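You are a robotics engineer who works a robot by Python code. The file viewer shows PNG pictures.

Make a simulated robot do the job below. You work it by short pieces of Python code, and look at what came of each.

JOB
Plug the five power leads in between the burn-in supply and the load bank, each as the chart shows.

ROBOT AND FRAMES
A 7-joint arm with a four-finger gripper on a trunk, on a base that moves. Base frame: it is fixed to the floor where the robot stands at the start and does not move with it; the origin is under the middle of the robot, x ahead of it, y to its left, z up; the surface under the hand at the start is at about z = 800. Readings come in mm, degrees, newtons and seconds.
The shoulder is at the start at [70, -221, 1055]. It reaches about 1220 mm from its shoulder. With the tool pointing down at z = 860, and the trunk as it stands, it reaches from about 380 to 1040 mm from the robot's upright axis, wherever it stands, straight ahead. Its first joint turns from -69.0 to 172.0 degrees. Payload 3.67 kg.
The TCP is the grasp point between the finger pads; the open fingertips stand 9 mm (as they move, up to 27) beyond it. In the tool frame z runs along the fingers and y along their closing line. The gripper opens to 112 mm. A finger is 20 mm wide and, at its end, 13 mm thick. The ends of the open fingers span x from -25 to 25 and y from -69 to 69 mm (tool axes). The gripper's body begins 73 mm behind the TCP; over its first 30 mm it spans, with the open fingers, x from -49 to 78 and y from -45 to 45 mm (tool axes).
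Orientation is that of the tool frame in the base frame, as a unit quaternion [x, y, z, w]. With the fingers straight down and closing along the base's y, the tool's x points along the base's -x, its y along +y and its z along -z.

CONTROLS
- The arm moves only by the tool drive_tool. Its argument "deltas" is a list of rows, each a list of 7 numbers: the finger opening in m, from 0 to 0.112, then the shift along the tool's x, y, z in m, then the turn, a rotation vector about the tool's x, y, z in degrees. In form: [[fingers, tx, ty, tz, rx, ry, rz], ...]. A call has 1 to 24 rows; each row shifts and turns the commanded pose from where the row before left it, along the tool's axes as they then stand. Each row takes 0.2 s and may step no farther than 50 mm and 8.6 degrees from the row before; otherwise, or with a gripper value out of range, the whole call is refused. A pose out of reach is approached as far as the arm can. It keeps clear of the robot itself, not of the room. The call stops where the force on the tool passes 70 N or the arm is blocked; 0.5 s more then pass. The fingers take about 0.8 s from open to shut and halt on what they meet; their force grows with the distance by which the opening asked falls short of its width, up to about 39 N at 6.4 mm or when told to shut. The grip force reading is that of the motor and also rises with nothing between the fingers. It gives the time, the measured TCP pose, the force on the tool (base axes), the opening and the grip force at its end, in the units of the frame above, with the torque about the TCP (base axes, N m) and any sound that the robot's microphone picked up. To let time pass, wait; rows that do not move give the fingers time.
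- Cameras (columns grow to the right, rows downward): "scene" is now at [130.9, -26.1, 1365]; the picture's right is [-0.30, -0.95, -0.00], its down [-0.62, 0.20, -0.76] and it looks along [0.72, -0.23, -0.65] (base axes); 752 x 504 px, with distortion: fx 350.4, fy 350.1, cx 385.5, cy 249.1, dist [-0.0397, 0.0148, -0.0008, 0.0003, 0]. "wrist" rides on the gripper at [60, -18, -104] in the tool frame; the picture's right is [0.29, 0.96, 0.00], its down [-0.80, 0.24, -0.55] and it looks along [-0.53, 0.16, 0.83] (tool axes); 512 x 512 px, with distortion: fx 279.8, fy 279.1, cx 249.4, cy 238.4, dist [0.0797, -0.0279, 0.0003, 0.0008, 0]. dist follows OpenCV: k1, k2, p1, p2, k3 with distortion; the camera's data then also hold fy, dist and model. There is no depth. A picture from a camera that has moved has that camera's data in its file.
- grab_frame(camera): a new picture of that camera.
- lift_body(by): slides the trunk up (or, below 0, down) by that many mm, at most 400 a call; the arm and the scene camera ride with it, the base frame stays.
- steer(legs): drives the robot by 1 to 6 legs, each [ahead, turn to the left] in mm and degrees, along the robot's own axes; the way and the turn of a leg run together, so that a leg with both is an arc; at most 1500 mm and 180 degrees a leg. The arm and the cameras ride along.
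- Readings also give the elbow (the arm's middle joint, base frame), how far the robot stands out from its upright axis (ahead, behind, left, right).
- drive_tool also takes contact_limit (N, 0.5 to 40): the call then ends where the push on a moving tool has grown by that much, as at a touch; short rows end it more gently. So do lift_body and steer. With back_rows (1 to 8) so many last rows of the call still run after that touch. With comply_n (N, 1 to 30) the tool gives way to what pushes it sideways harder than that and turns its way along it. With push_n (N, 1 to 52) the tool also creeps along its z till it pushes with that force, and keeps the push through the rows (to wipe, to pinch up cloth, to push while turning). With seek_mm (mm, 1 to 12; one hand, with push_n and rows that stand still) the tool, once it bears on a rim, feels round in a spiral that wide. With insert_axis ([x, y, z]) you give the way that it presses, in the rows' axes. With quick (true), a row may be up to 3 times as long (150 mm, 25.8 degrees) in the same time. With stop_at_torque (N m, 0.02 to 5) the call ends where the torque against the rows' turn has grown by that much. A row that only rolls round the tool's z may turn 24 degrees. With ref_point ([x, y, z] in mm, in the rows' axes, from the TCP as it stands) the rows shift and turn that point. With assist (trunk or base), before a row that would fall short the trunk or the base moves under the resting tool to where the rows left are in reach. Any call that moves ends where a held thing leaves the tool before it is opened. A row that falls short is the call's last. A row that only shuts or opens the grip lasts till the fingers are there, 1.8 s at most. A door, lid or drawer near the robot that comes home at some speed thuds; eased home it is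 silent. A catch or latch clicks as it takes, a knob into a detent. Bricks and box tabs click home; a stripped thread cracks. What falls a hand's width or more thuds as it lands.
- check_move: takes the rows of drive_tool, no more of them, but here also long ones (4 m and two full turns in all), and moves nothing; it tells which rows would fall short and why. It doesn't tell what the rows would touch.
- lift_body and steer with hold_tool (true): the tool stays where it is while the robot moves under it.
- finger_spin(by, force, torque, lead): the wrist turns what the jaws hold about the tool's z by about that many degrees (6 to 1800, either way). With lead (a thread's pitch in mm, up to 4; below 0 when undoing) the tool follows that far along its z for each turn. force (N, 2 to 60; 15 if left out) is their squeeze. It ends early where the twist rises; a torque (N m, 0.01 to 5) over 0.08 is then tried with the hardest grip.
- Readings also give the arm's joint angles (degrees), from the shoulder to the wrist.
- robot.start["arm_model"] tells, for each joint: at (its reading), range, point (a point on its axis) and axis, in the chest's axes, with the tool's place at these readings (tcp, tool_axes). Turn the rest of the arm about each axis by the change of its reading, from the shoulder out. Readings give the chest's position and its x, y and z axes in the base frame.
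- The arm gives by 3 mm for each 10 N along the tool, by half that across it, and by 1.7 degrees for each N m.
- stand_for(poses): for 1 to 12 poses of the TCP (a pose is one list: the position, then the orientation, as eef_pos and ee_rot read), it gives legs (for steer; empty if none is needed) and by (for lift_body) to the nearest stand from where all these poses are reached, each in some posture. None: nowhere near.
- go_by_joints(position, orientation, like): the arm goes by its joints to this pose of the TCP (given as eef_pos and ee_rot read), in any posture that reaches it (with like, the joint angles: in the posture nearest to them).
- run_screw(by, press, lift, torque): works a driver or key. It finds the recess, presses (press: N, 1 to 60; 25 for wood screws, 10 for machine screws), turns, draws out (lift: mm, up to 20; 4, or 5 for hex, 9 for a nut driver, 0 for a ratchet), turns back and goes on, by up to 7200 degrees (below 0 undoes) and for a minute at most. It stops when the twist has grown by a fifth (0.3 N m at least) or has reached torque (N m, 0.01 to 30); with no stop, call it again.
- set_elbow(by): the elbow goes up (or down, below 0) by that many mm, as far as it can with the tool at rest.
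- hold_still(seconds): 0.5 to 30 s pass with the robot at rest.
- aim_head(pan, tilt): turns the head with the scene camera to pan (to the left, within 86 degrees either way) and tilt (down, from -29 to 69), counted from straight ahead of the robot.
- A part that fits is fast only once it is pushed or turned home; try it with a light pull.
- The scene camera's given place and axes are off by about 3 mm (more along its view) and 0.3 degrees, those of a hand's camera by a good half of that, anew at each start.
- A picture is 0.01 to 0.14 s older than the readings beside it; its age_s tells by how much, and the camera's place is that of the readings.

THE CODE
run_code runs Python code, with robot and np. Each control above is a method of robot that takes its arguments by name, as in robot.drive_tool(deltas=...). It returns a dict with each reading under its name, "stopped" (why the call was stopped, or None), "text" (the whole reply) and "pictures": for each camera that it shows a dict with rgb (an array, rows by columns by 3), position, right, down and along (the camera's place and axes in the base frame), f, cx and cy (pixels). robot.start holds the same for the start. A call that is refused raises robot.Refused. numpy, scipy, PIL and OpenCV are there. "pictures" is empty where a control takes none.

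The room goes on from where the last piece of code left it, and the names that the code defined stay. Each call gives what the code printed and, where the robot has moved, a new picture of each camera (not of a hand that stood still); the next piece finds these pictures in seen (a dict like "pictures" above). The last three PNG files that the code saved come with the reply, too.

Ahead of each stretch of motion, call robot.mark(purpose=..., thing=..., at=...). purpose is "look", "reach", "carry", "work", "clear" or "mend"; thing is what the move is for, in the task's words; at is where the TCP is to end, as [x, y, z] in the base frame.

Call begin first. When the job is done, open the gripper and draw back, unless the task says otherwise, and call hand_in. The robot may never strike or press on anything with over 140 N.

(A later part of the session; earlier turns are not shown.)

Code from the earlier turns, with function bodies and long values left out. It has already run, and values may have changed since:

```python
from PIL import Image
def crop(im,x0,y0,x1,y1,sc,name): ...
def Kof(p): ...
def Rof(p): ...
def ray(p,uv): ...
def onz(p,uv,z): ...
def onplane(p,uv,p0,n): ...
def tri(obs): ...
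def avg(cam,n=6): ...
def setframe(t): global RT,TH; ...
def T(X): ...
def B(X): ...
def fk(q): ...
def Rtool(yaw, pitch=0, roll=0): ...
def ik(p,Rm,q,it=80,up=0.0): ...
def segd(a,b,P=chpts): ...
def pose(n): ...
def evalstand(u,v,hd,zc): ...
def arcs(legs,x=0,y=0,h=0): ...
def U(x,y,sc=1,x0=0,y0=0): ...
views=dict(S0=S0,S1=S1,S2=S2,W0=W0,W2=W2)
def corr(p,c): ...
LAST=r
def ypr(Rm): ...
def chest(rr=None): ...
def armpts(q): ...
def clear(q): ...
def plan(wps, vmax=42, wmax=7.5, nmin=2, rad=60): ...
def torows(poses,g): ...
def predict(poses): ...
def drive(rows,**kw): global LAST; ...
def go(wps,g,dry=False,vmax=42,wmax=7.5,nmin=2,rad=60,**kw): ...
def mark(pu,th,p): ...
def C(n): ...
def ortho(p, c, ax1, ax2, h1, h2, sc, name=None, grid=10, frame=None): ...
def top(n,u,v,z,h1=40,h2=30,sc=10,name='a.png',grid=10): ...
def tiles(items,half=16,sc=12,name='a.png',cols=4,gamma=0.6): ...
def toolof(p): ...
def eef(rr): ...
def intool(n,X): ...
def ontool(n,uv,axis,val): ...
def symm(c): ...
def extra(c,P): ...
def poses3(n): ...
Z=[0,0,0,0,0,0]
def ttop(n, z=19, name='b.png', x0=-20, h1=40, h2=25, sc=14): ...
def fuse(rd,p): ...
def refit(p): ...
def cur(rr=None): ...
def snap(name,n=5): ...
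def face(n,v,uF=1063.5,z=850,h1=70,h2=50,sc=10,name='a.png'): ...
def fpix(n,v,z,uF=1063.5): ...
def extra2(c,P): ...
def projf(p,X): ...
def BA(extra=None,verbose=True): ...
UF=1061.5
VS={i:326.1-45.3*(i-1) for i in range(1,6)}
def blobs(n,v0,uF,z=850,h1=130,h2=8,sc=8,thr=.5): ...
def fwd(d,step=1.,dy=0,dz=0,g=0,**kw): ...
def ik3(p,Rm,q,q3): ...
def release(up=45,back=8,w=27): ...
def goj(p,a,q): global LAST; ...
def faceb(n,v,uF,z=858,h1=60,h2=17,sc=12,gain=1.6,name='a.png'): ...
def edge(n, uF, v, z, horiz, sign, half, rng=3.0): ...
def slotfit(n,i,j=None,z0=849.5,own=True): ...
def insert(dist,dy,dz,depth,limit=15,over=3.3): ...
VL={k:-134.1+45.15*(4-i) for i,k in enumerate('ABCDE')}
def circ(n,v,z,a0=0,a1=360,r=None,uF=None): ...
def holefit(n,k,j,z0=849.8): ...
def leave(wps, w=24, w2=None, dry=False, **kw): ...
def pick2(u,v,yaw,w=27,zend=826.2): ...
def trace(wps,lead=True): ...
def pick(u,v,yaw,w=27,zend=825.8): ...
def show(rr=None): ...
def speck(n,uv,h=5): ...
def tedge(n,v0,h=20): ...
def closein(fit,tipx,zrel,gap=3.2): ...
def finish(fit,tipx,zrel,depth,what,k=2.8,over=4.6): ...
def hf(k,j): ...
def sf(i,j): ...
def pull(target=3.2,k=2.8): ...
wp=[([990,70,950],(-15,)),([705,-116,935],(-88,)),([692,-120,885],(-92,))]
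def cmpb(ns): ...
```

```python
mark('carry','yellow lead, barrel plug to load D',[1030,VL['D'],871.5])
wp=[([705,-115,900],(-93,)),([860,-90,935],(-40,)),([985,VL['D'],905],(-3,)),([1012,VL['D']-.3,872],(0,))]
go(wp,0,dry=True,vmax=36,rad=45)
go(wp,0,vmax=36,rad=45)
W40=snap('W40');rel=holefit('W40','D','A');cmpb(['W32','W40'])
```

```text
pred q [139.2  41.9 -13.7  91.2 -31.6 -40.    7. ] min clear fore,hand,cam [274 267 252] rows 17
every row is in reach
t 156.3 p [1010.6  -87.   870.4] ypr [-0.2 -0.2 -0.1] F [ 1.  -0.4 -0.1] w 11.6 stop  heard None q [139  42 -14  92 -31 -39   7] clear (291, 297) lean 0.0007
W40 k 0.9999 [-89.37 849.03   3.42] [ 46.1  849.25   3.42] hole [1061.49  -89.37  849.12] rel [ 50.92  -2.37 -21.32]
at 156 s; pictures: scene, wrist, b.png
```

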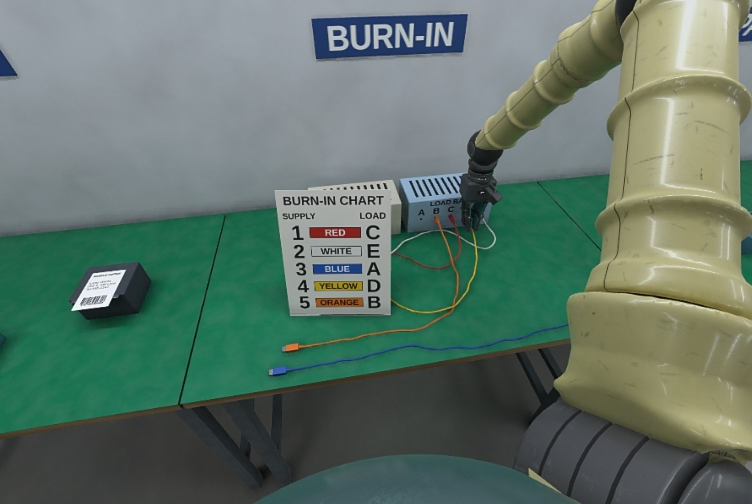

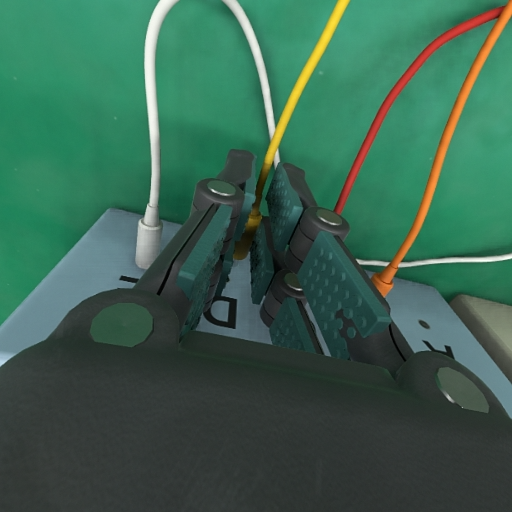

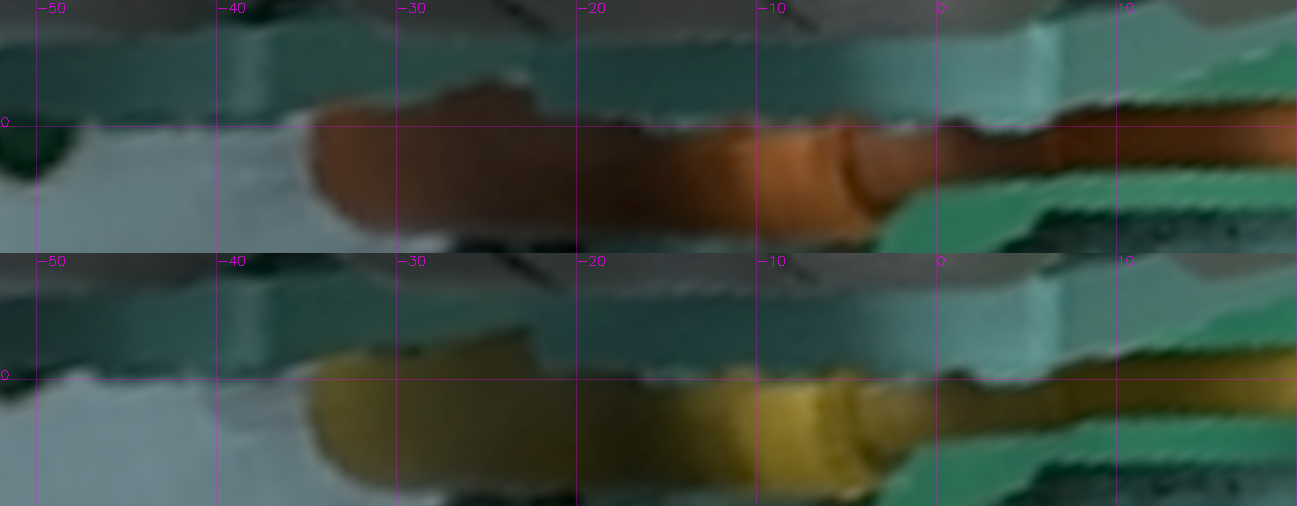

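```python
def closein(fit,tipx,zrel,gap=4.5,f=.65):
    rel=fit();p,Rm=cur();tip=Rm@[-tipx,0,zrel];e=rel-tip
    d=np.array([e[0]-.6-gap,e[1]*f,e[2]*f]);d[0]=max(d[0],0)
    drive([[0]+list(map(float,Rm.T@d/3000))+[0,0,0]]*3)
closein(hf('D','A'),39.8,21.8)
finish(hf('D','A'),39.8,21.8,8.7,'yellow lead, barrel plug into load D',over=5.2,k=2.6)
W41=snap('W41');ttop('W41',z=21.7,h2=12,sc=12)
```

```text
W152 k 0.9998 [-89.38 849.05   3.42] [ 46.1  849.25   3.42] hole [1061.48  -89.38  849.14] rel [ 50.91  -2.38 -21.3 ]
t 157.3 p [1018.   -88.4  872. ] ypr [-0.2 -0.3 -0.1] F [ 1.2  0.3 -0.1] w 11.6 stop  heard None q [139  42 -13  90 -31 -40   7] clear (294, 301) lean 0.0008
W153 k 1.0035 [-89.95 851.01   3.39] [ 45.02 850.97   3.39] hole [1061.88  -89.88  850.55] rel [ 43.87  -1.45 -21.44]
err [ 4.  -1.3  0.2]
t 160.9 p [1031.3  -90.   871.1] ypr [ 0.3  0.7 -0.1] F [-10.6   1.6  -0.9] w 11.6 stop  heard snap q [137  42 -12  87 -30 -42   5] clear (300, 310) lean 0.0004
t 161.9 p [1031.2  -89.7  871.4] ypr [ 0.3  0.1 -0.1] F [ 3.5  0.2 -3.6] w 11.6 stop  heard None q [137  42 -12  88 -30 -42   6] clear (299, 309) lean 0.0012
pull [ 3.3  0.1 -3.5]
at 162 s; pictures: scene, wrist, b.png
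```

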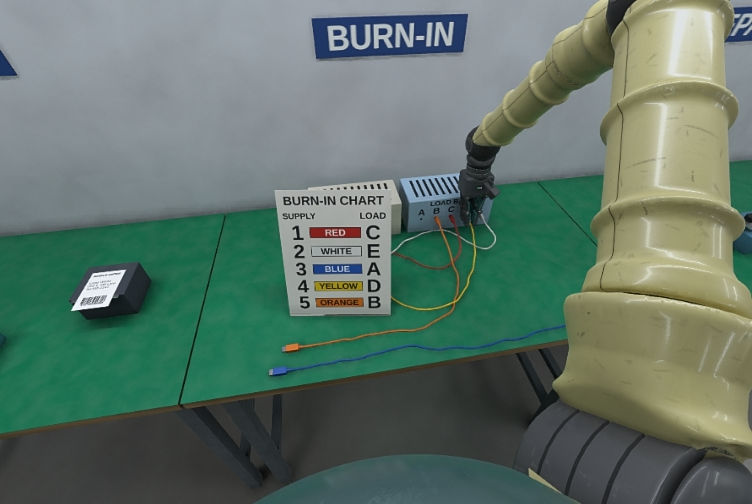

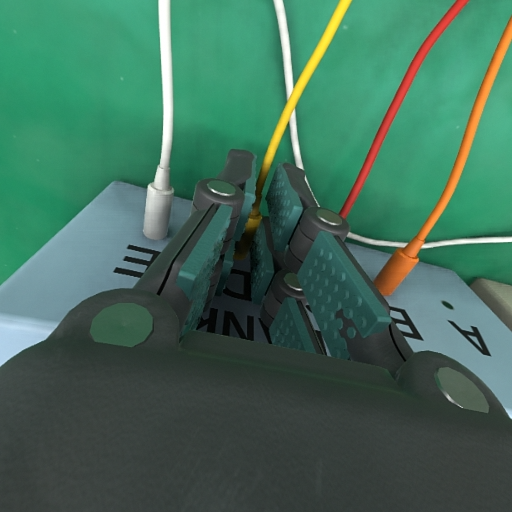

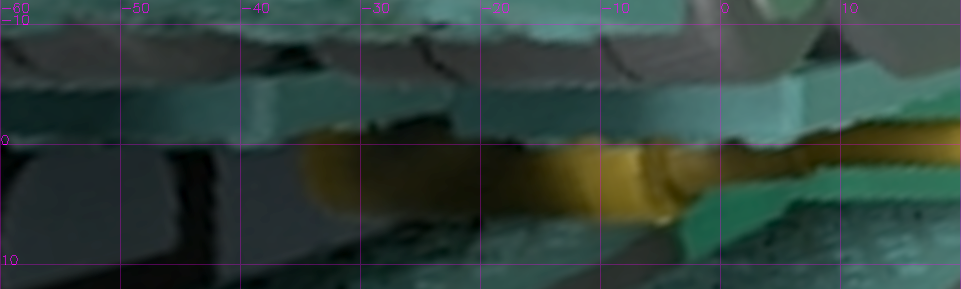

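```python
wp=[([765,70,990],(35,)),([722,280,975],(72,)),([719,404,935],(89,)),([719,406,885],(90,))]
trace(wp);leave(wp,dry=True,vmax=46)
mark('reach','orange lead, USB plug',[719,406,827])
leave(wp,w2=28,vmax=46)
W42=snap('W42');top('W42',719,416,808.5,35,18,12)
```

```text
[994.8 -69.4 939.5] [147.1  39.3 -15.9  95.7 -32.1 -43.2   4.5] 0.0 (284, 273)
[892.2  -7.2 962.7] [156.7  34.7 -18.7 113.3 -37.6 -37.2   1.9] 0.0 (209, 184)
[791.1  57.9 983.9] [163.5  29.3 -17.8 128.4 -42.3 -32.5  -0.2] 0.0 (189, 133)
[744.9 168.2 983. ] [160.1  24.4  -5.  134.5 -45.9 -29.9  -2.7] 0.0 (177, 88)
[723.8 287.7 969.8] [152.4  18.7  10.3 133.5 -48.  -29.3  -6.3] 0.0 (198, 116)
[719.1 399.3 924.4] [141.9  11.   20.9 127.2 -50.4 -28.   -9.5] 0.0 (199, 122)
[719. 406. 885.] [138.    7.7  19.5 126.2 -52.8 -23.6  -8.1] 0.0 (187, 110)
pred q [138.    7.7  19.5 126.2 -52.8 -23.6  -8.1] min clear fore,hand,cam [177  90 124] rows 19
every row is in reach
t 167.6 p [719.4 407.7 885.5] ypr [89.6  0.1  0.1] F [-0.6  0.2 -1. ] w 28.5 stop  heard None q [138   8  20 126 -52 -24  -9] clear (187, 110) lean 0.0005
at 168 s; pictures: scene, wrist, a.png
```

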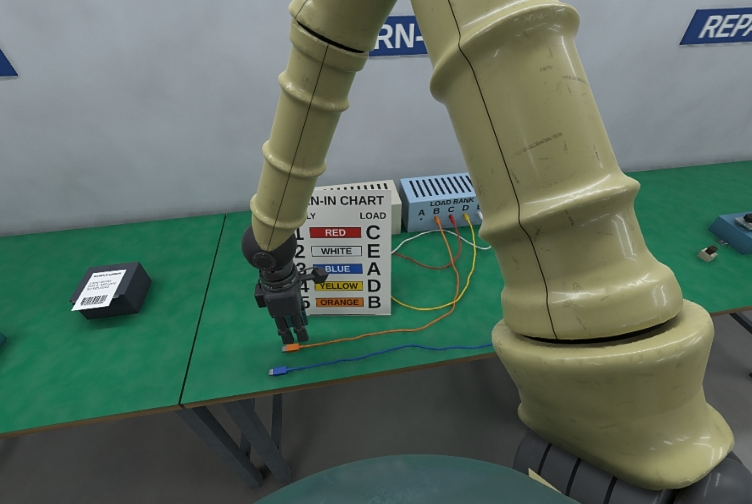

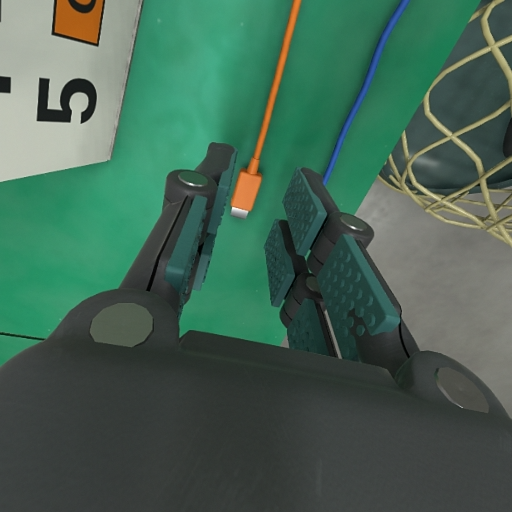

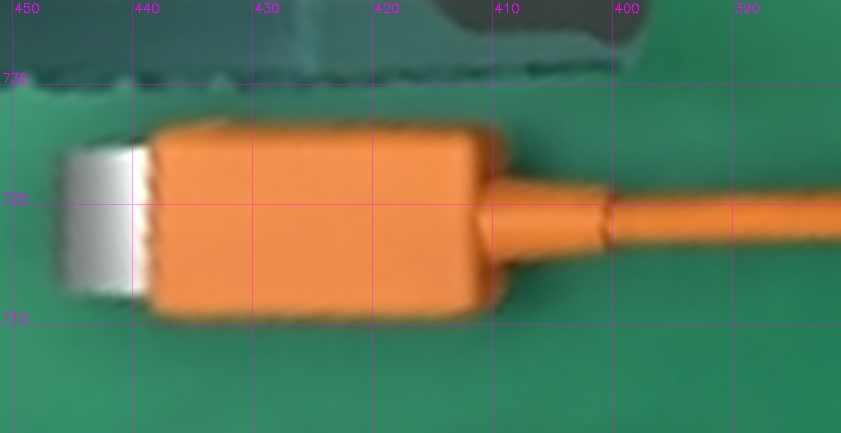

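```python
mark('reach','orange lead, USB plug',[718.6,407.3,827])
ok=pick(718.6,407.3,90.4,w=28.5)
W43=snap('W43');ttop('W43',z=20.5,h2=12,sc=12)
def slotc(n,i,z0=849.5):
    zc=(edge(n,UF,VS[i],z0+3,1,1,3)+edge(n,UF,VS[i],z0-3,1,-1,3))/2;a=edge(n,UF,VS[i]+6.8,zc,0,1,1.5);b=edge(n,UF,VS[i]-6.8,zc,0,-1,1.5);return np.array([(a+b)/2,zc,a-b])
for n in ('W32','W141'):
    d=circ(n,VL['D'],849.8);b=circ(n,VL['B'],d[1],-85,85,r=d[2]);s5=slotc(n,5);print(d,b,s5,(s5[0]-b[0])*90.3/(b[0]-d[0])-45.15)
wp=[([718,392,890],(90,)),([712,290,990],(76,)),([725,160,1015],(52,)),([815,60,1010],(24,)),([930,60,980],(10,)),([995,112,935],(3,)),([1005,144.5,895],(0,)),([1012,145.2,872.8],(0,))]
go(wp,0,dry=True,vmax=42,rad=60)
```

```text
t 171.7 p [718.9 406.6 827.7] ypr [90.5  0.1  0.1] F [-0.4 -0.7  2. ] w 28.5 stop stopped in row 13: the force on the tool changed by as much as was ask heard None q [133   3  16 125 -54 -16  -7] clear (168, 91) lean 0.0003
t 173.1 p [718.  406.4 827.4] ypr [90.6 -0.1  0. ] F [-1.2  0.7  2.2] w 15.6 stop  heard None q [133   2  16 125 -54 -16  -7] clear (168, 92) lean 0.0002
[-89.3 849.9   3.3] [  0.6 849.7   3.3] [145.9 849.5  13.5] 100.75693638862774
[-89.3 849.    3.3] [  0.9 848.7   3.3] [146.4 848.8  13.5] 100.54088811943916
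pred q [132.2  24.8  -3.4  95.9 -24.1 -35.5  20.5] min clear fore,hand,cam [127  96 106] rows 20
every row is in reach
at 173 s; pictures: scene, wrist, b.png
```

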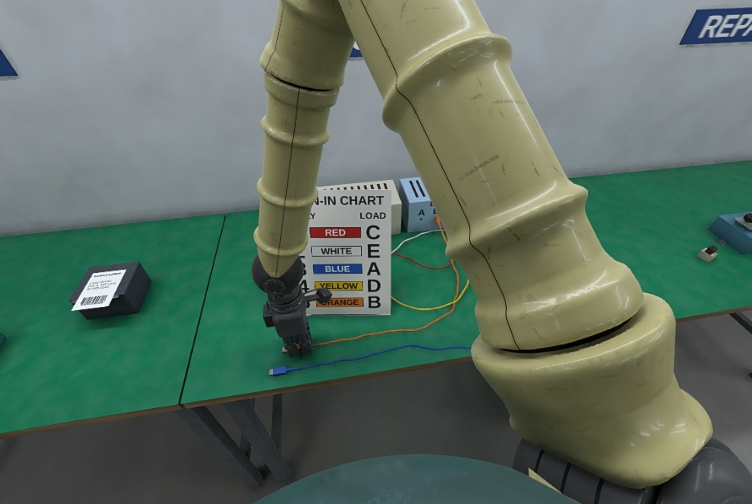

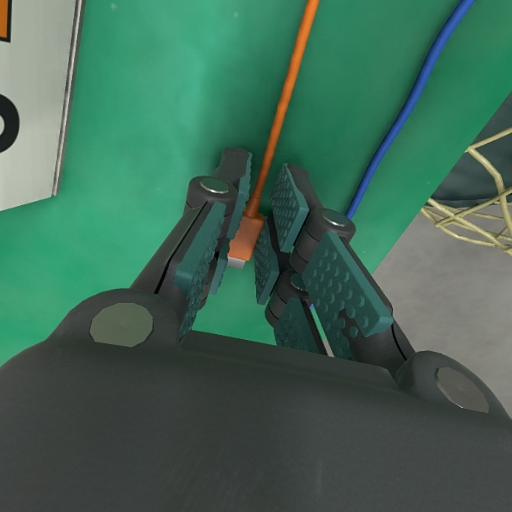

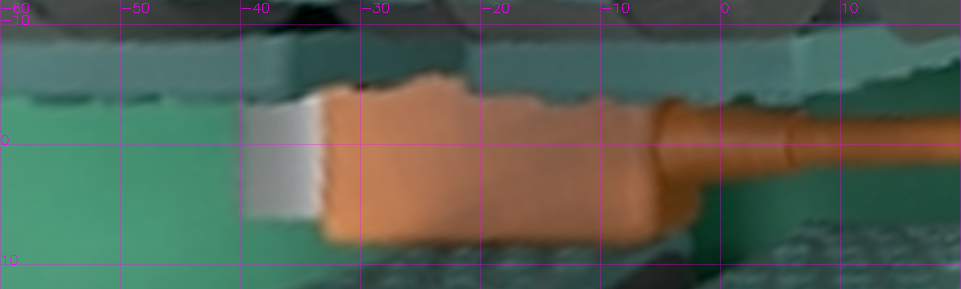

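```python
mark('carry','orange lead, USB plug to supply 5',[1030,145.2,872.5])
go(wp,0,vmax=42,rad=60)
def slot5(n):
    pt,Rt=toolof(views[n]);cam=T(C(n)['position']);b=circ(n,VL['A'],849.8);zc=b[1]
    l_=edge(n,UF,VS[5]+7.3,zc,0,1,1.5);zt1=edge(n,UF,VS[5]+3,zc+3,1,1,2.5);zb1=edge(n,UF,VS[5]+3,zc-3,1,-1,2.5)
    k=(100.2+6.82)/(l_-b[0]);X=cam+(np.array([UF,l_,(zt1+zb1)/2*.7+.3*zc])-cam)*k-[0,6.82,0]
    with np.printoptions(precision=2): print(n,'k %.4f'%k,np.array([zt1,zb1,l_]),b,'slot',X,'rel',X-pt)
    return X-pt
W44=snap('W44');faceb('W44',100,UF,h1=60,sc=10);ttop('W44',z=20.5,h2=12,sc=12);slot5('W44')
```

```text
t 177.5 p [1013.4  144.5  872.6] ypr [ 0.2 -0.3  0. ] F [0.6 0.5 0.3] w 15.6 stop  heard None q [132  24  -4  96 -23 -35  20] clear (126, 140) lean 0.0007
W44 k 1.0009 [851.77 846.1  152.36] [ 45.44 849.14   3.28] slot [1061.6   145.57  848.88] rel [ 48.2    1.04 -23.74]
at 178 s; pictures: scene, wrist, a.png, b.png
```

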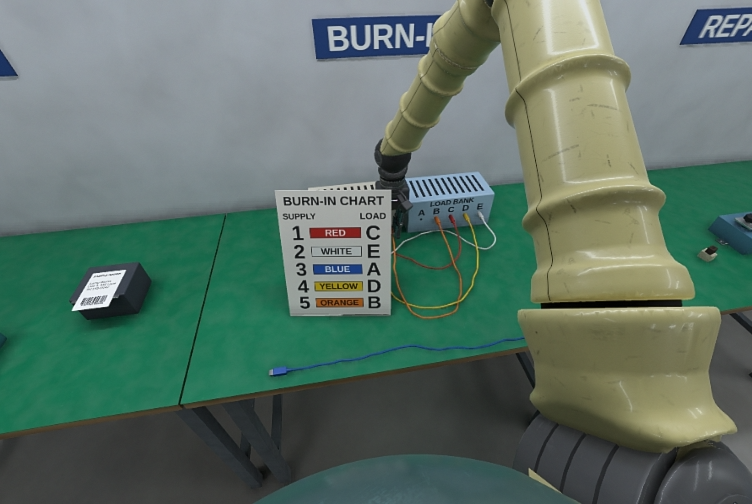

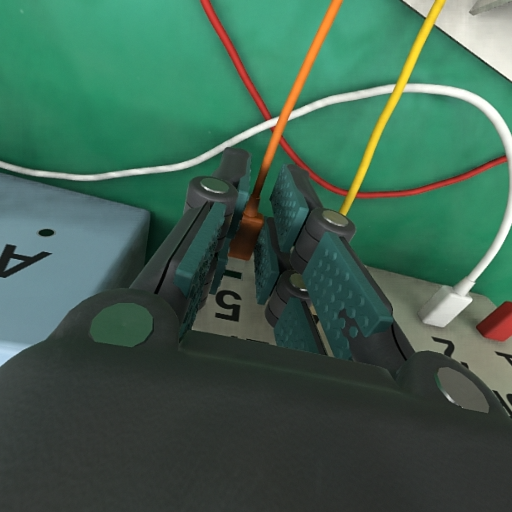

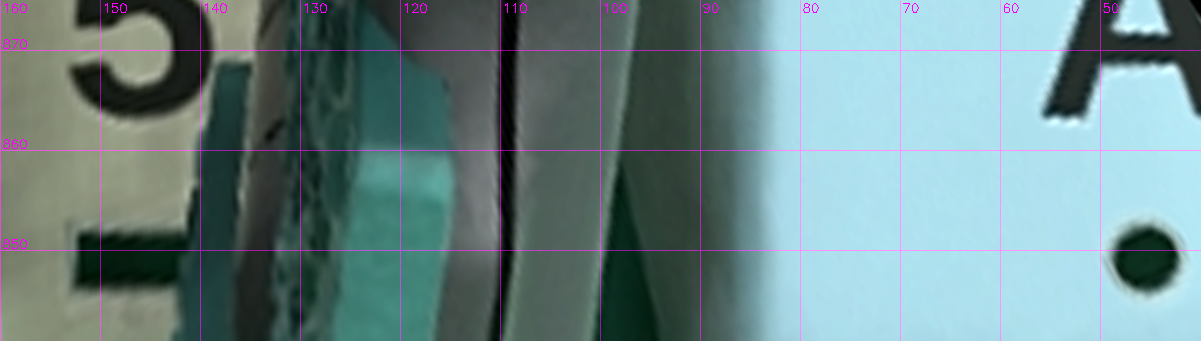

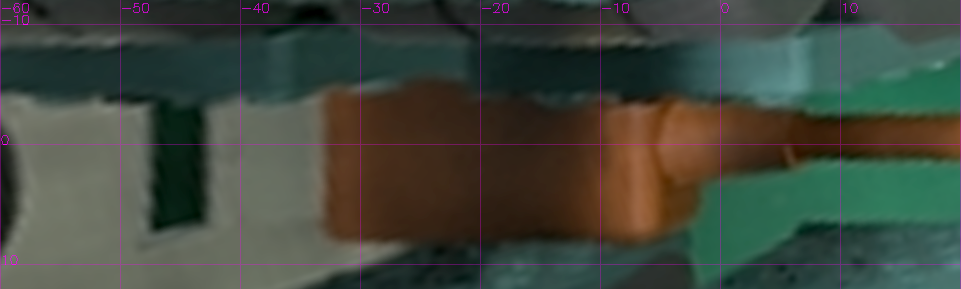

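```python
def f5(): n='W%d'%(100+len(views));snap(n);return slot5(n)
closein(f5,40.0,23.5,gap=4.8)
finish(f5,40.0,23.5,8.6,'orange lead, USB plug into supply 5',over=4.4,k=2.65)
W45=snap('W45');ttop('W45',z=20.5,h2=12,sc=12)
top('W31',662,-235,806.5,35,15,10)
```

```text
W158 k 1.0009 [851.77 846.1  152.37] [ 45.44 849.14   3.27] slot [1061.6   145.57  848.88] rel [ 48.19   1.05 -23.73]
t 178.6 p [1014.8  145.9  871.6] ypr [ 0.2 -0.2  0. ] F [ 0.4 -0.   0.5] w 15.6 stop  heard None q [132  24  -4  96 -23 -35  20] clear (127, 141) lean 0.0006
W159 k 1.0010 [851.89 846.24 153.17] [ 46.25 849.23   3.29] slot [1061.61  146.37  848.99] rel [ 46.85   0.51 -22.61]
err [6.8 0.3 0.7]
t 181.9 p [1029.1  145.   872.4] ypr [0.1 0.4 0. ] F [-13.8   0.5   1.5] w 15.6 stop  heard snap q [131  25  -3  93 -23 -38  19] clear (139, 158) lean 0.0002
t 183.0 p [1029.4  145.5  872.4] ypr [ 0.1 -0.5 -0. ] F [ 4.1 -0.4  0.6] w 15.6 stop  heard None q [131  24  -3  93 -23 -36  19] clear (138, 155) lean 0.0007
pull [ 4.  -0.7  0.8]
at 183 s; pictures: scene, wrist, b.png, a.png
```

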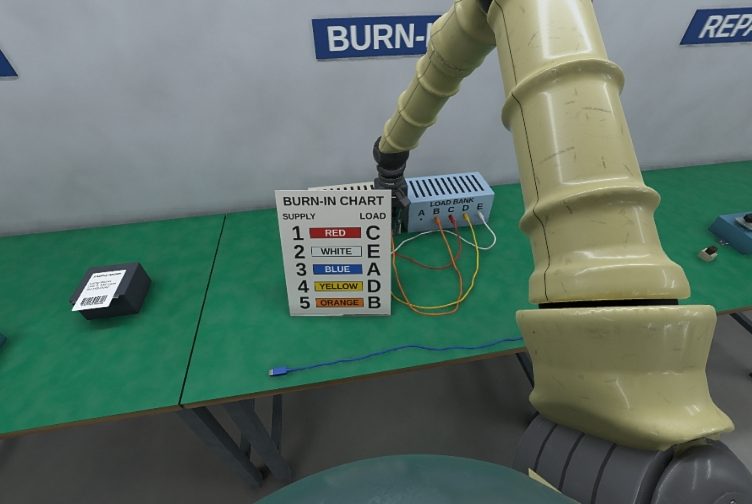

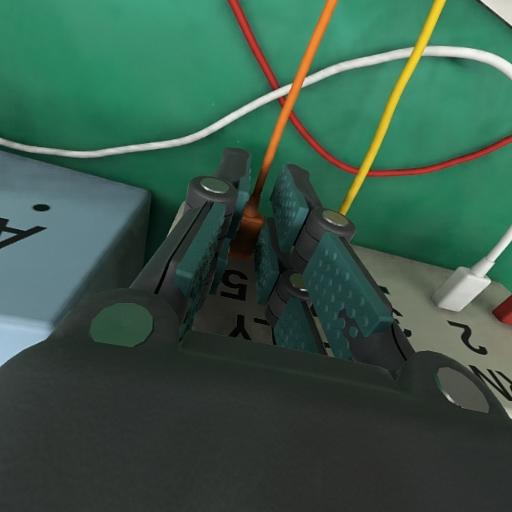

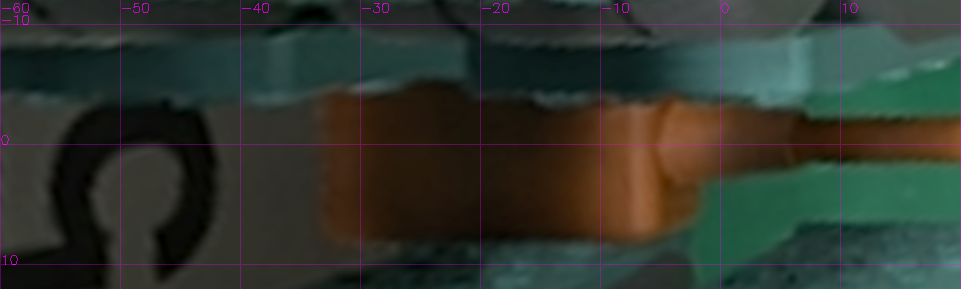

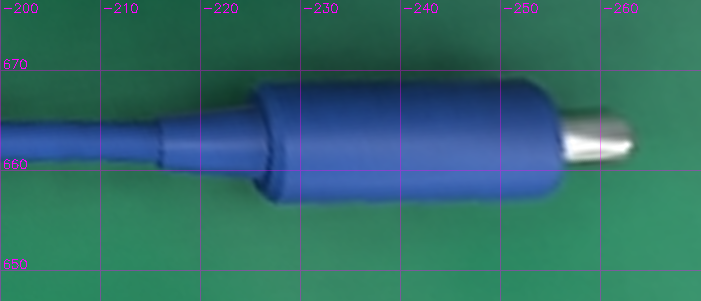

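```python
wp=[([990,60,950],(-12,)),([676,-216,935],(-86,)),([663,-223,885],(-89,))]
leave(wp,w=27,dry=True,vmax=45)
mark('reach','blue lead, barrel plug',[662.7,-223,827])
leave(wp,w=27,w2=24,vmax=45)
W46=snap('W46');top('W46',662,-235,806.5,35,15,12)
```

```text
pred q [162.1  34.3 -58.5 127.6  -4.4 -14.3  50.5] min clear fore,hand,cam [145 152 113] rows 16
every row is in reach
t 187.3 p [ 659.8 -223.4  888.9] ypr [-89.2   0.1  -0.4] F [1.1 0.3 0.1] w 23.9 stop  heard None q [162  34 -59 128  -4 -15  50] clear (453, 435) lean 0.0003
at 187 s; pictures: scene, wrist, a.png
```

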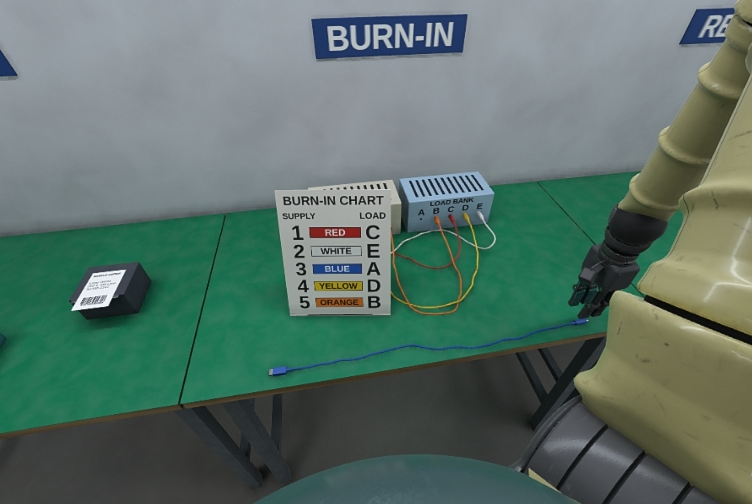

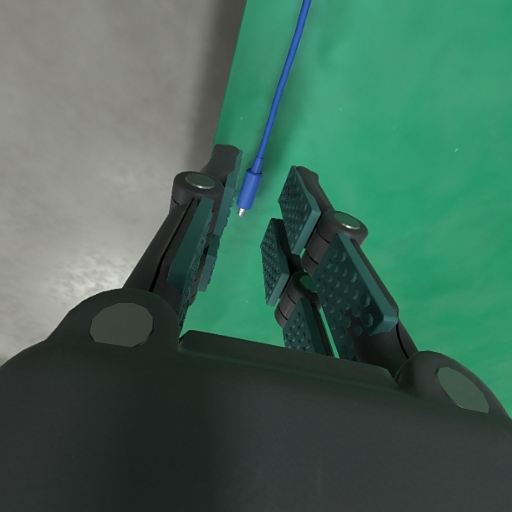

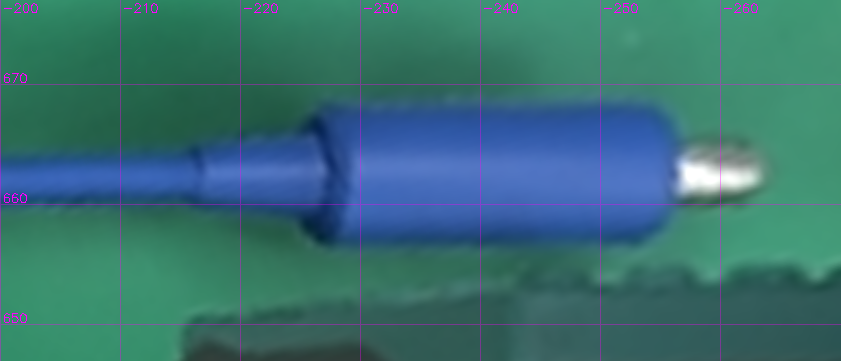

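```python
def pick(u,v,yaw,w=27,zend=825.6):
    ps=plan([([u,v,848],(yaw,)),([u,v,833],(yaw,))],vmax=10,rad=12)+[(np.array([u,v,z]),Rtool(yaw)) for z in np.linspace(833,zend,8)[1:]]
    drive(torows(ps,w),contact_limit=3)
    p=cur()[0]
    if p[2]>829.5 or np.hypot(p[0]-u,p[1]-v)>3.2: print('off');return False
    drive([[0.0]+Z]*2);return True
mark('reach','blue lead, barrel plug',[662.2,-222.8,827])
ok=pick(662.2,-222.8,-89.5,w=23.9)
W47=snap('W47');cmpb(['W47'])
wp=[([674,-210,895],(-86,)),([860,-30,935],(-35,)),([980,VL['A']-1,900],(-3,)),([1012,VL['A']-.8,872.5],(0,))]
go(wp,0,dry=True,vmax=38,rad=45)
```

```text
t 191.2 p [ 663.  -221.8  827.5] ypr [-89.6   0.   -0. ] F [ 0.6 -0.9  2.6] w 23.9 stop stopped in row 13: the force on the tool changed by as much as was ask heard None q [157  40 -56 126  -4  -9  50] clear (445, 430) lean 0.0007
t 192.2 p [ 663.4 -221.7  827.3] ypr [-89.6   0.1  -0.1] F [-0.1  0.9  1.1] w 12.0 stop  heard None q [157  40 -56 126  -4  -9  50] clear (445, 431) lean 0.0005
pred q [135.2  32.   -8.   95.4 -27.5 -36.6  15.1] min clear fore,hand,cam [173 167 162] rows 16
every row is in reach
at 192 s; pictures: scene, wrist, b.png
```

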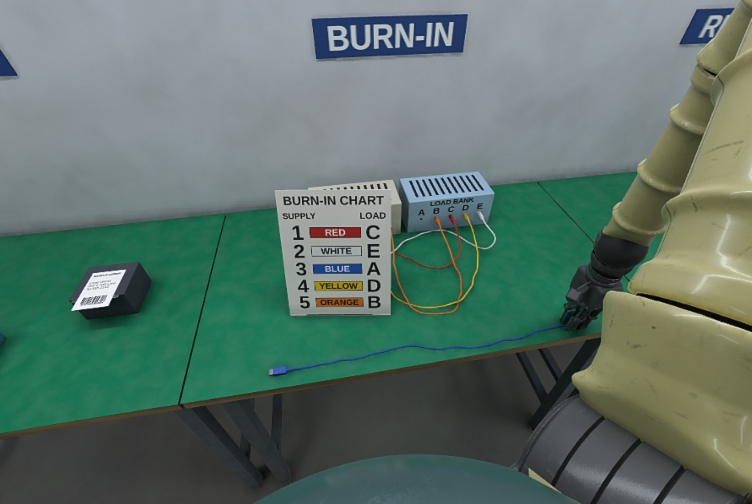

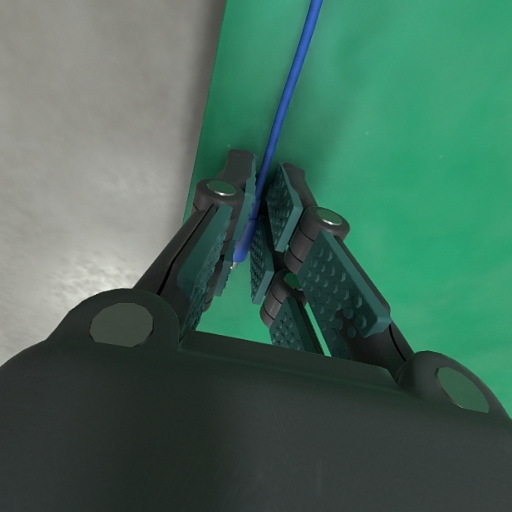

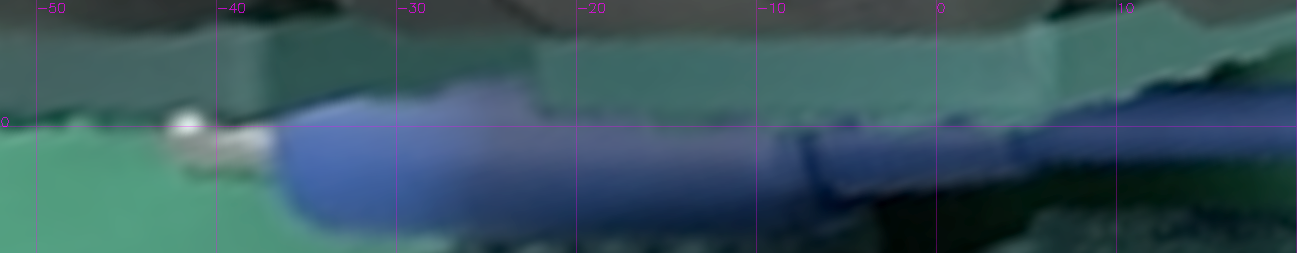

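```python
mark('carry','blue lead, barrel plug to load A',[1029,VL['A'],871])
go(wp,0,vmax=38,rad=45)
W48=snap('W48');cmpb(['W48']);faceb('W48',2,UF,z=864,h1=60,h2=22,sc=10,gain=1.3)
def edgeb(n,v,z,sign,half=1.,rng=3.): return edge(n,UF,v,z,0,sign,half,rng)
e=edgeb('W21',-35,874.3,1);print('C letter left edge from hole C',(e+43.99)*1.005)
a=circ('W48',VL['A'],849.5,-85,85,r=3.3);e2=edgeb('W48',-35,a[1]+24.2,1);print(a,e2,(90.3-(e+43.99)*1.005)/(a[0]-e2))
```

```text
t 196.6 p [1009.8   47.6  873.9] ypr [ 0.3 -0.3 -0. ] F [ 0.3 -0.1  0.8] w 12.0 stop  heard None q [136  32  -8  96 -27 -36  15] clear (180, 186) lean 0.0007
C letter left edge from hole C 9.08554556445064
[ 46.3 849.4   3.3] -34.419563305031076 1.0055273587768248
at 197 s; pictures: scene, wrist, b.png, a.png
```

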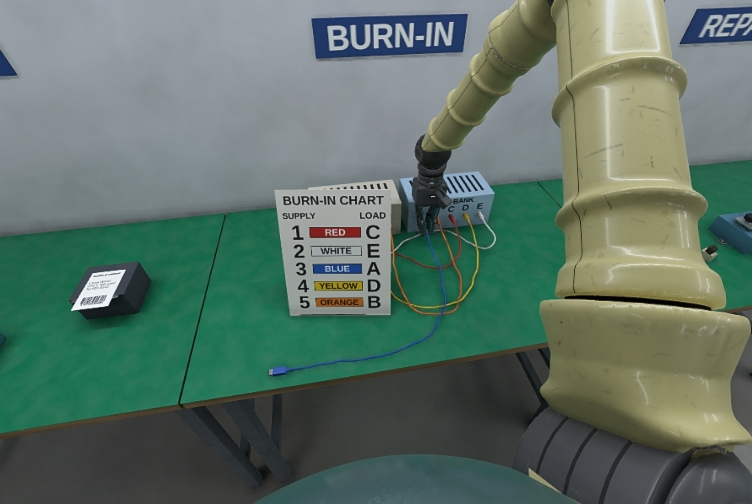

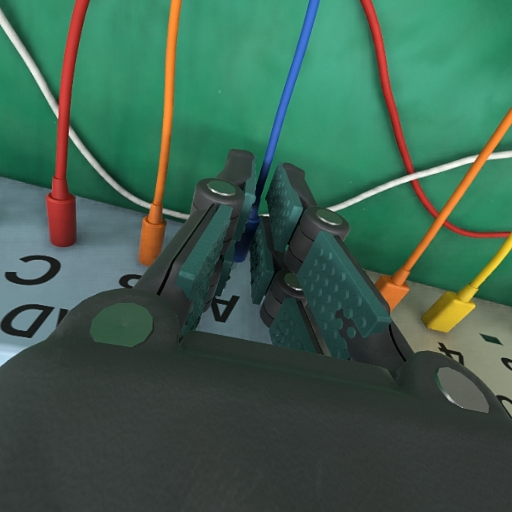

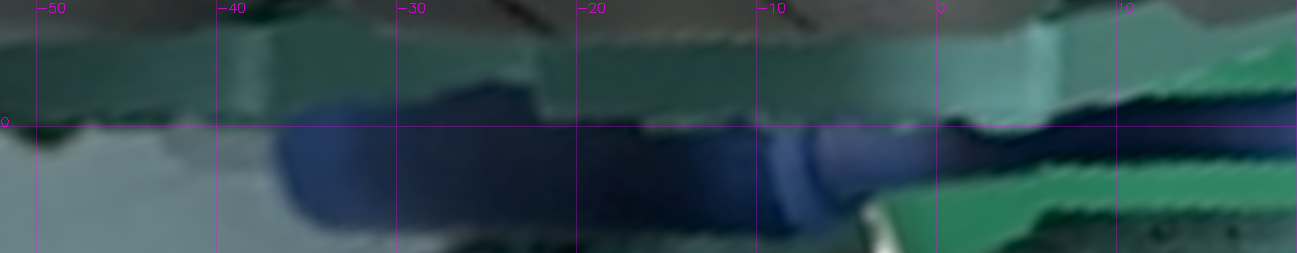

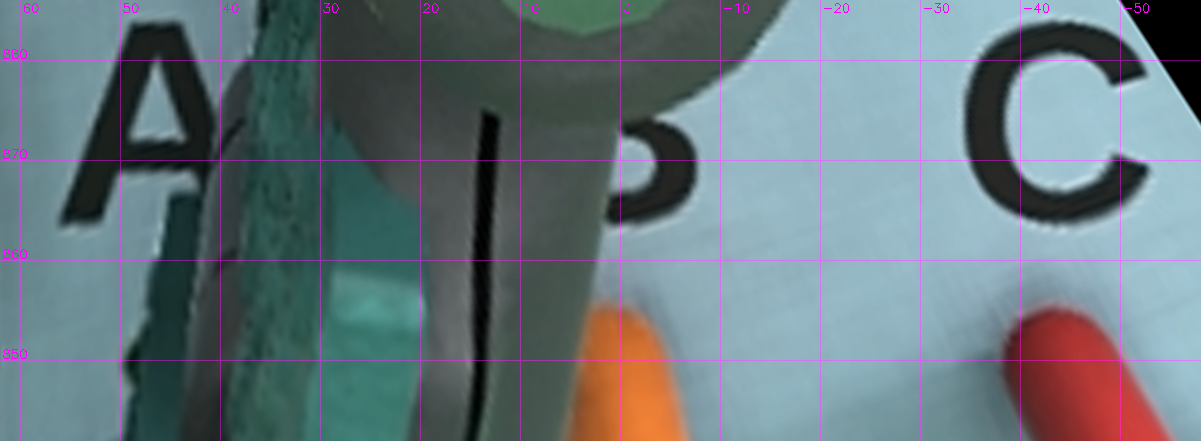

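```python
dzC=(edge('W21',UF,-44,864.2,1,-1,1.,2.)-850.07)*1.005
def fA():
    n='W%d'%(100+len(views));snap(n);pt,Rt=toolof(views[n]);cam=T(C(n)['position'])
    zc=edge(n,UF,-43.6,863.8,1,-1,1.,2.6)-dzC;a=circ(n,VL['A'],zc,-60,60,r=3.3);e2=edgeb(n,-35,zc+24.2,1);k=81.21/(a[0]-e2)
    X=cam+(np.array([UF,a[0],(a[1]+zc)/2])-cam)*k
    with np.printoptions(precision=2): print(n,'k %.4f'%k,a,zc,X,'rel',X-pt)
    return X-pt
closein(fA,41.7,21.4,gap=4.2,f=.9)
finish(fA,41.7,21.4,8.7,'blue lead, barrel plug into load A',over=5.2,k=2.6)
W49=snap('W49');ttop('W49',z=21.7,h2=12,sc=12)
```

```text
W164 k 1.0057 [ 46.33 849.42   3.3 ] 849.447637822717 [1062.15   46.44  848.7 ] rel [ 52.4   -1.2  -25.17]
t 197.6 p [1015.9   46.4  869.5] ypr [ 0.3 -0.3  0. ] F [0.6 0.  0. ] w 12.0 stop  heard None q [135  32  -8  95 -27 -36  14] clear (182, 190) lean 0.0007
W165 k 1.0116 [ 45.83 849.7    3.3 ] 849.7255476777466 [1062.76   46.06  848.26] rel [ 46.85  -0.35 -21.28]
err [ 5.1 -0.6 -0.1]
t 201.7 p [1028.9   45.3  871.8] ypr [-0.1  0.4 -0.2] F [-4.9 -2.6  0.9] w 12.0 stop stopped in row 17: the force on the tool changed by as much as was ask heard snap q [134  32  -7  92 -26 -38  14] clear (191, 202) lean 0.0006
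t 202.8 p [1028.4   45.4  871.4] ypr [ 0.1 -0.5 -0.3] F [ 1.9 -1.6  1.7] w 12.0 stop  heard None q [134  32  -8  93 -26 -37  14] clear (188, 199) lean 0.0008
pull [ 3.  -1.3  0.6]
at 203 s; pictures: scene, wrist, b.png
```

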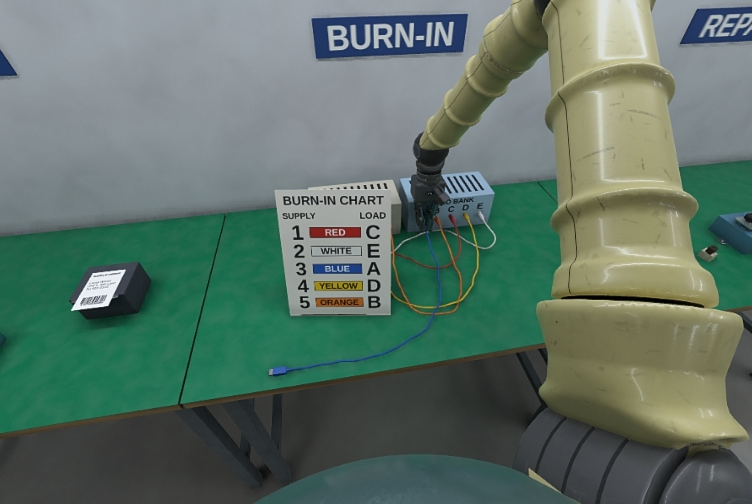

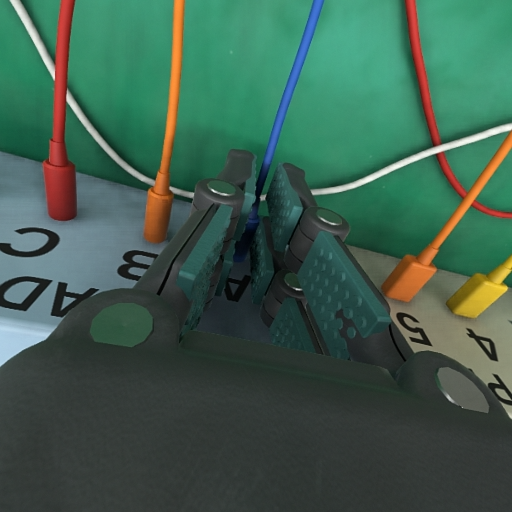

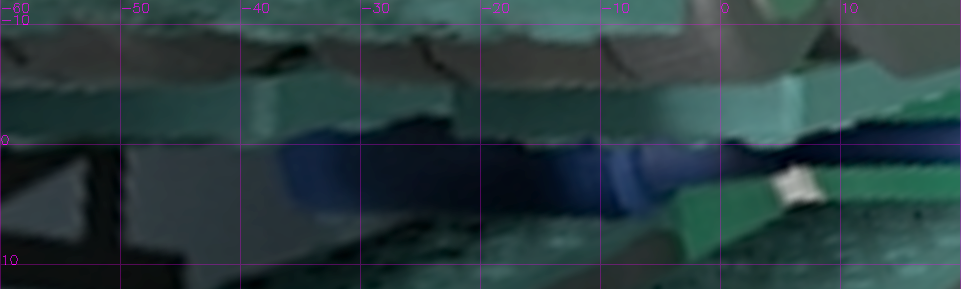

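```python
wp=[([790,65,990],(30,)),([715,250,985],(66,)),([672,428,935],(89,)),([668,432,885],(90,))]
trace(wp);leave(wp,dry=True,vmax=46)
mark('reach','blue lead, USB plug',[668,432,827])
leave(wp,w2=28,vmax=46)
W50=snap('W50');top('W50',668,442,808.5,35,18,12)
```

```text
[986.1  48.7 941.8] [143.9  31.  -10.2 100.3 -28.4 -39.9  11.4] 0.0 (186, 169)
[865.5  58.7 971.8] [156.3  29.5 -14.8 118.3 -35.8 -34.8   5. ] 0.0 (160, 118)
[768.6 118.  988.5] [162.3  26.1 -11.4 131.6 -42.3 -31.4  -0.9] 0.0 (174, 93)
[723.  233.1 983.7] [157.6  20.9   3.2 135.6 -45.5 -29.5  -4.3] 0.0 (200, 113)
[690.8 350.3 956.8] [149.4  12.6  16.9 133.8 -46.9 -26.8  -4.9] 0.0 (230, 152)
[669.1 430.9 898.8] [141.    3.1  22.6 129.6 -49.8 -21.6  -4.2] 0.0 (242, 165)
[668. 432. 885.] [139.8   1.6  21.9 129.4 -50.5 -19.7  -3.5] 0.0 (238, 161)
pred q [139.8   1.6  21.9 129.4 -50.6 -19.8  -3.4] min clear fore,hand,cam [158  88 154] rows 18
every row is in reach
t 207.3 p [666.3 432.  887.4] ypr [90.1  0.1  0.3] F [ 0.8  0.5 -0.1] w 28.3 stop  heard None q [140   2  22 130 -50 -20  -4] clear (240, 164) lean 0.0006
at 207 s; pictures: scene, wrist, a.png
```

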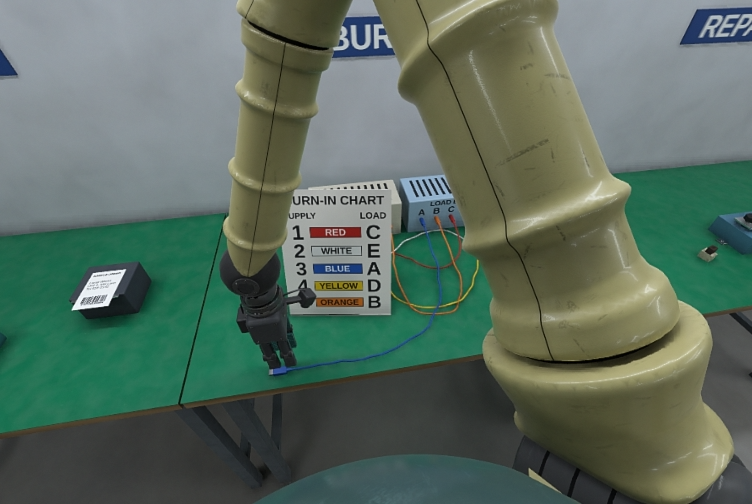

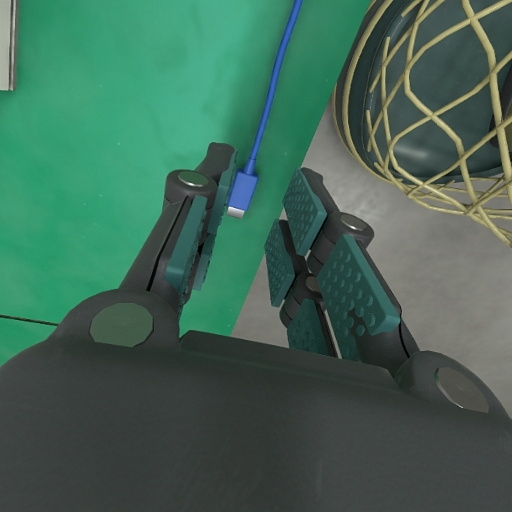

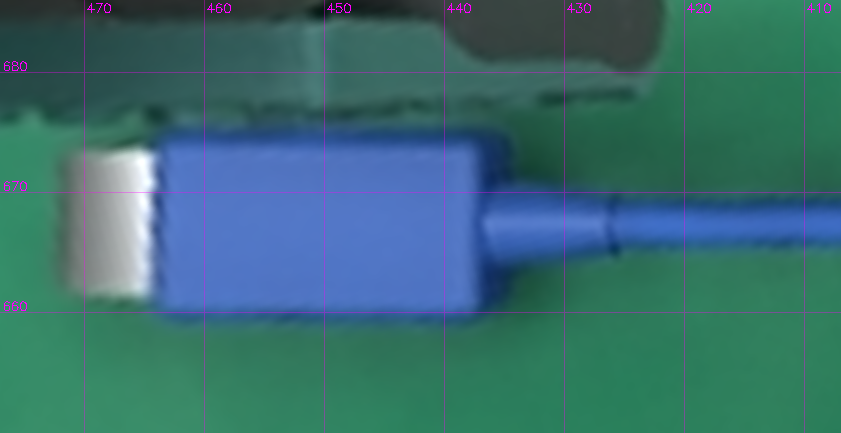

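```python
mark('reach','blue lead, USB plug',[667.3,433,827])
ok=pick(667.3,433,90,w=28.3)
W51=snap('W51');ttop('W51',z=20.5,h2=12,sc=12)
wp=[([670,416,890],(89,)),([690,300,990],(76,)),([722,160,1020],(52,)),([815,58,1015],(24,)),([935,58,990],(10,)),([1002,135,950],(3,)),([1006,234,920],(0,)),([1012,235.4,872.8],(0,))]
go(wp,0,dry=True,vmax=43,rad=55)
```

```text
t 211.4 p [666.8 433.9 827.8] ypr [90.1 -0.3  0.1] F [ 0.7 -0.3  1. ] w 28.3 stop stopped in row 14: the force on the tool changed by as much as was ask heard None q [135  -5  18 128 -52 -12  -2] clear (219, 145) lean 0.0002
t 212.8 p [666.9 433.7 827.5] ypr [90.1 -0.4  0.2] F [ 0.1 -0.1  0.6] w 15.9 stop  heard None q [135  -5  18 128 -52 -12  -2] clear (219, 146) lean 0.0002
pred q [129.7  18.1   0.6  94.3 -20.6 -35.9  24.9] min clear fore,hand,cam [112 106  78] rows 23
every row is in reach
at 213 s; pictures: scene, wrist, b.png
```

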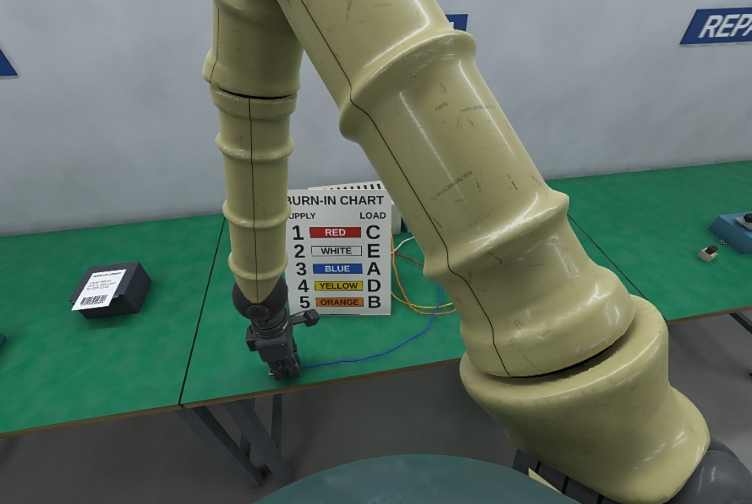

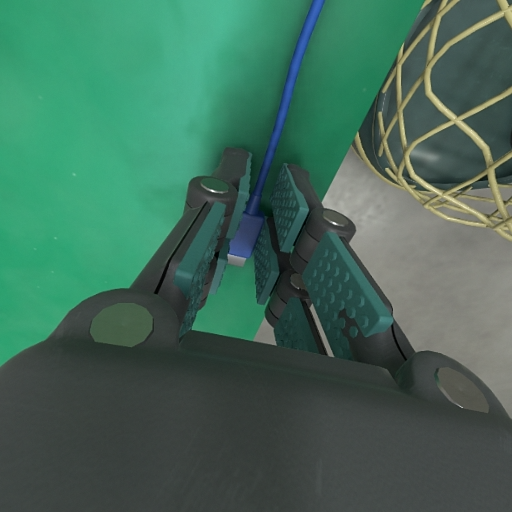

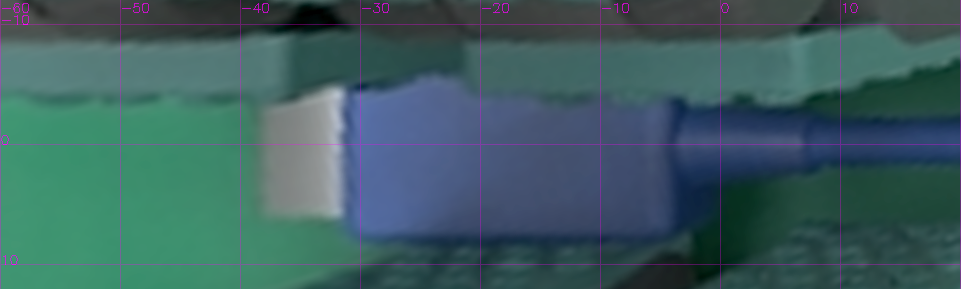

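```python
mark('carry','blue lead, USB plug to supply 3',[1031,235.4,872.5])
go(wp,0,vmax=43,rad=55)
off5=(139.47-edge('W36',UF,139.3,871,0,-1,.8,1.8))*1.009
def slot3(n):
    pt,Rt=toolof(views[n]);cam=T(C(n)['position']);zc=849.5
    for _ in range(2):
        zt1=edge(n,UF,VS[3]+3,zc+3,1,1,2.);zb1=edge(n,UF,VS[3]+3,zc-3,1,-1,2.);zc=(zt1+zb1)/2
    l_=edge(n,UF,VS[3]+7,zc,0,1,1.5);r_=edge(n,UF,l_-104,zc+20.8,0,-1,.8,2.5)
    k=(103.95+off5)/(l_-r_);X=cam+(np.array([UF,l_,zc])-cam)*k-[0,6.82,0]
    with np.printoptions(precision=2): print(n,'k %.4f'%k,np.array([zt1,zb1,l_,r_,off5]),'slot',X,'rel',X-pt)
    return X-pt
W52=snap('W52');faceb('W52',190,UF,h1=60,z=862,h2=20,sc=10);ttop('W52',z=20.5,h2=12,sc=12);slot3('W52')
```

```text
t 217.9 p [1010.2  234.1  874.2] ypr [-0.3 -0.2  0.1] F [0.3 0.  0.2] w 15.9 stop  heard None q [130  17   0  95 -19 -35  24] clear (111, 123) lean 0.0002
W52 k 1.0002 [851.36 845.56 241.72 137.63   0.17] slot [1061.53  234.91  848.43] rel [ 51.29   0.76 -25.78]
at 218 s; pictures: scene, wrist, a.png, b.png
```

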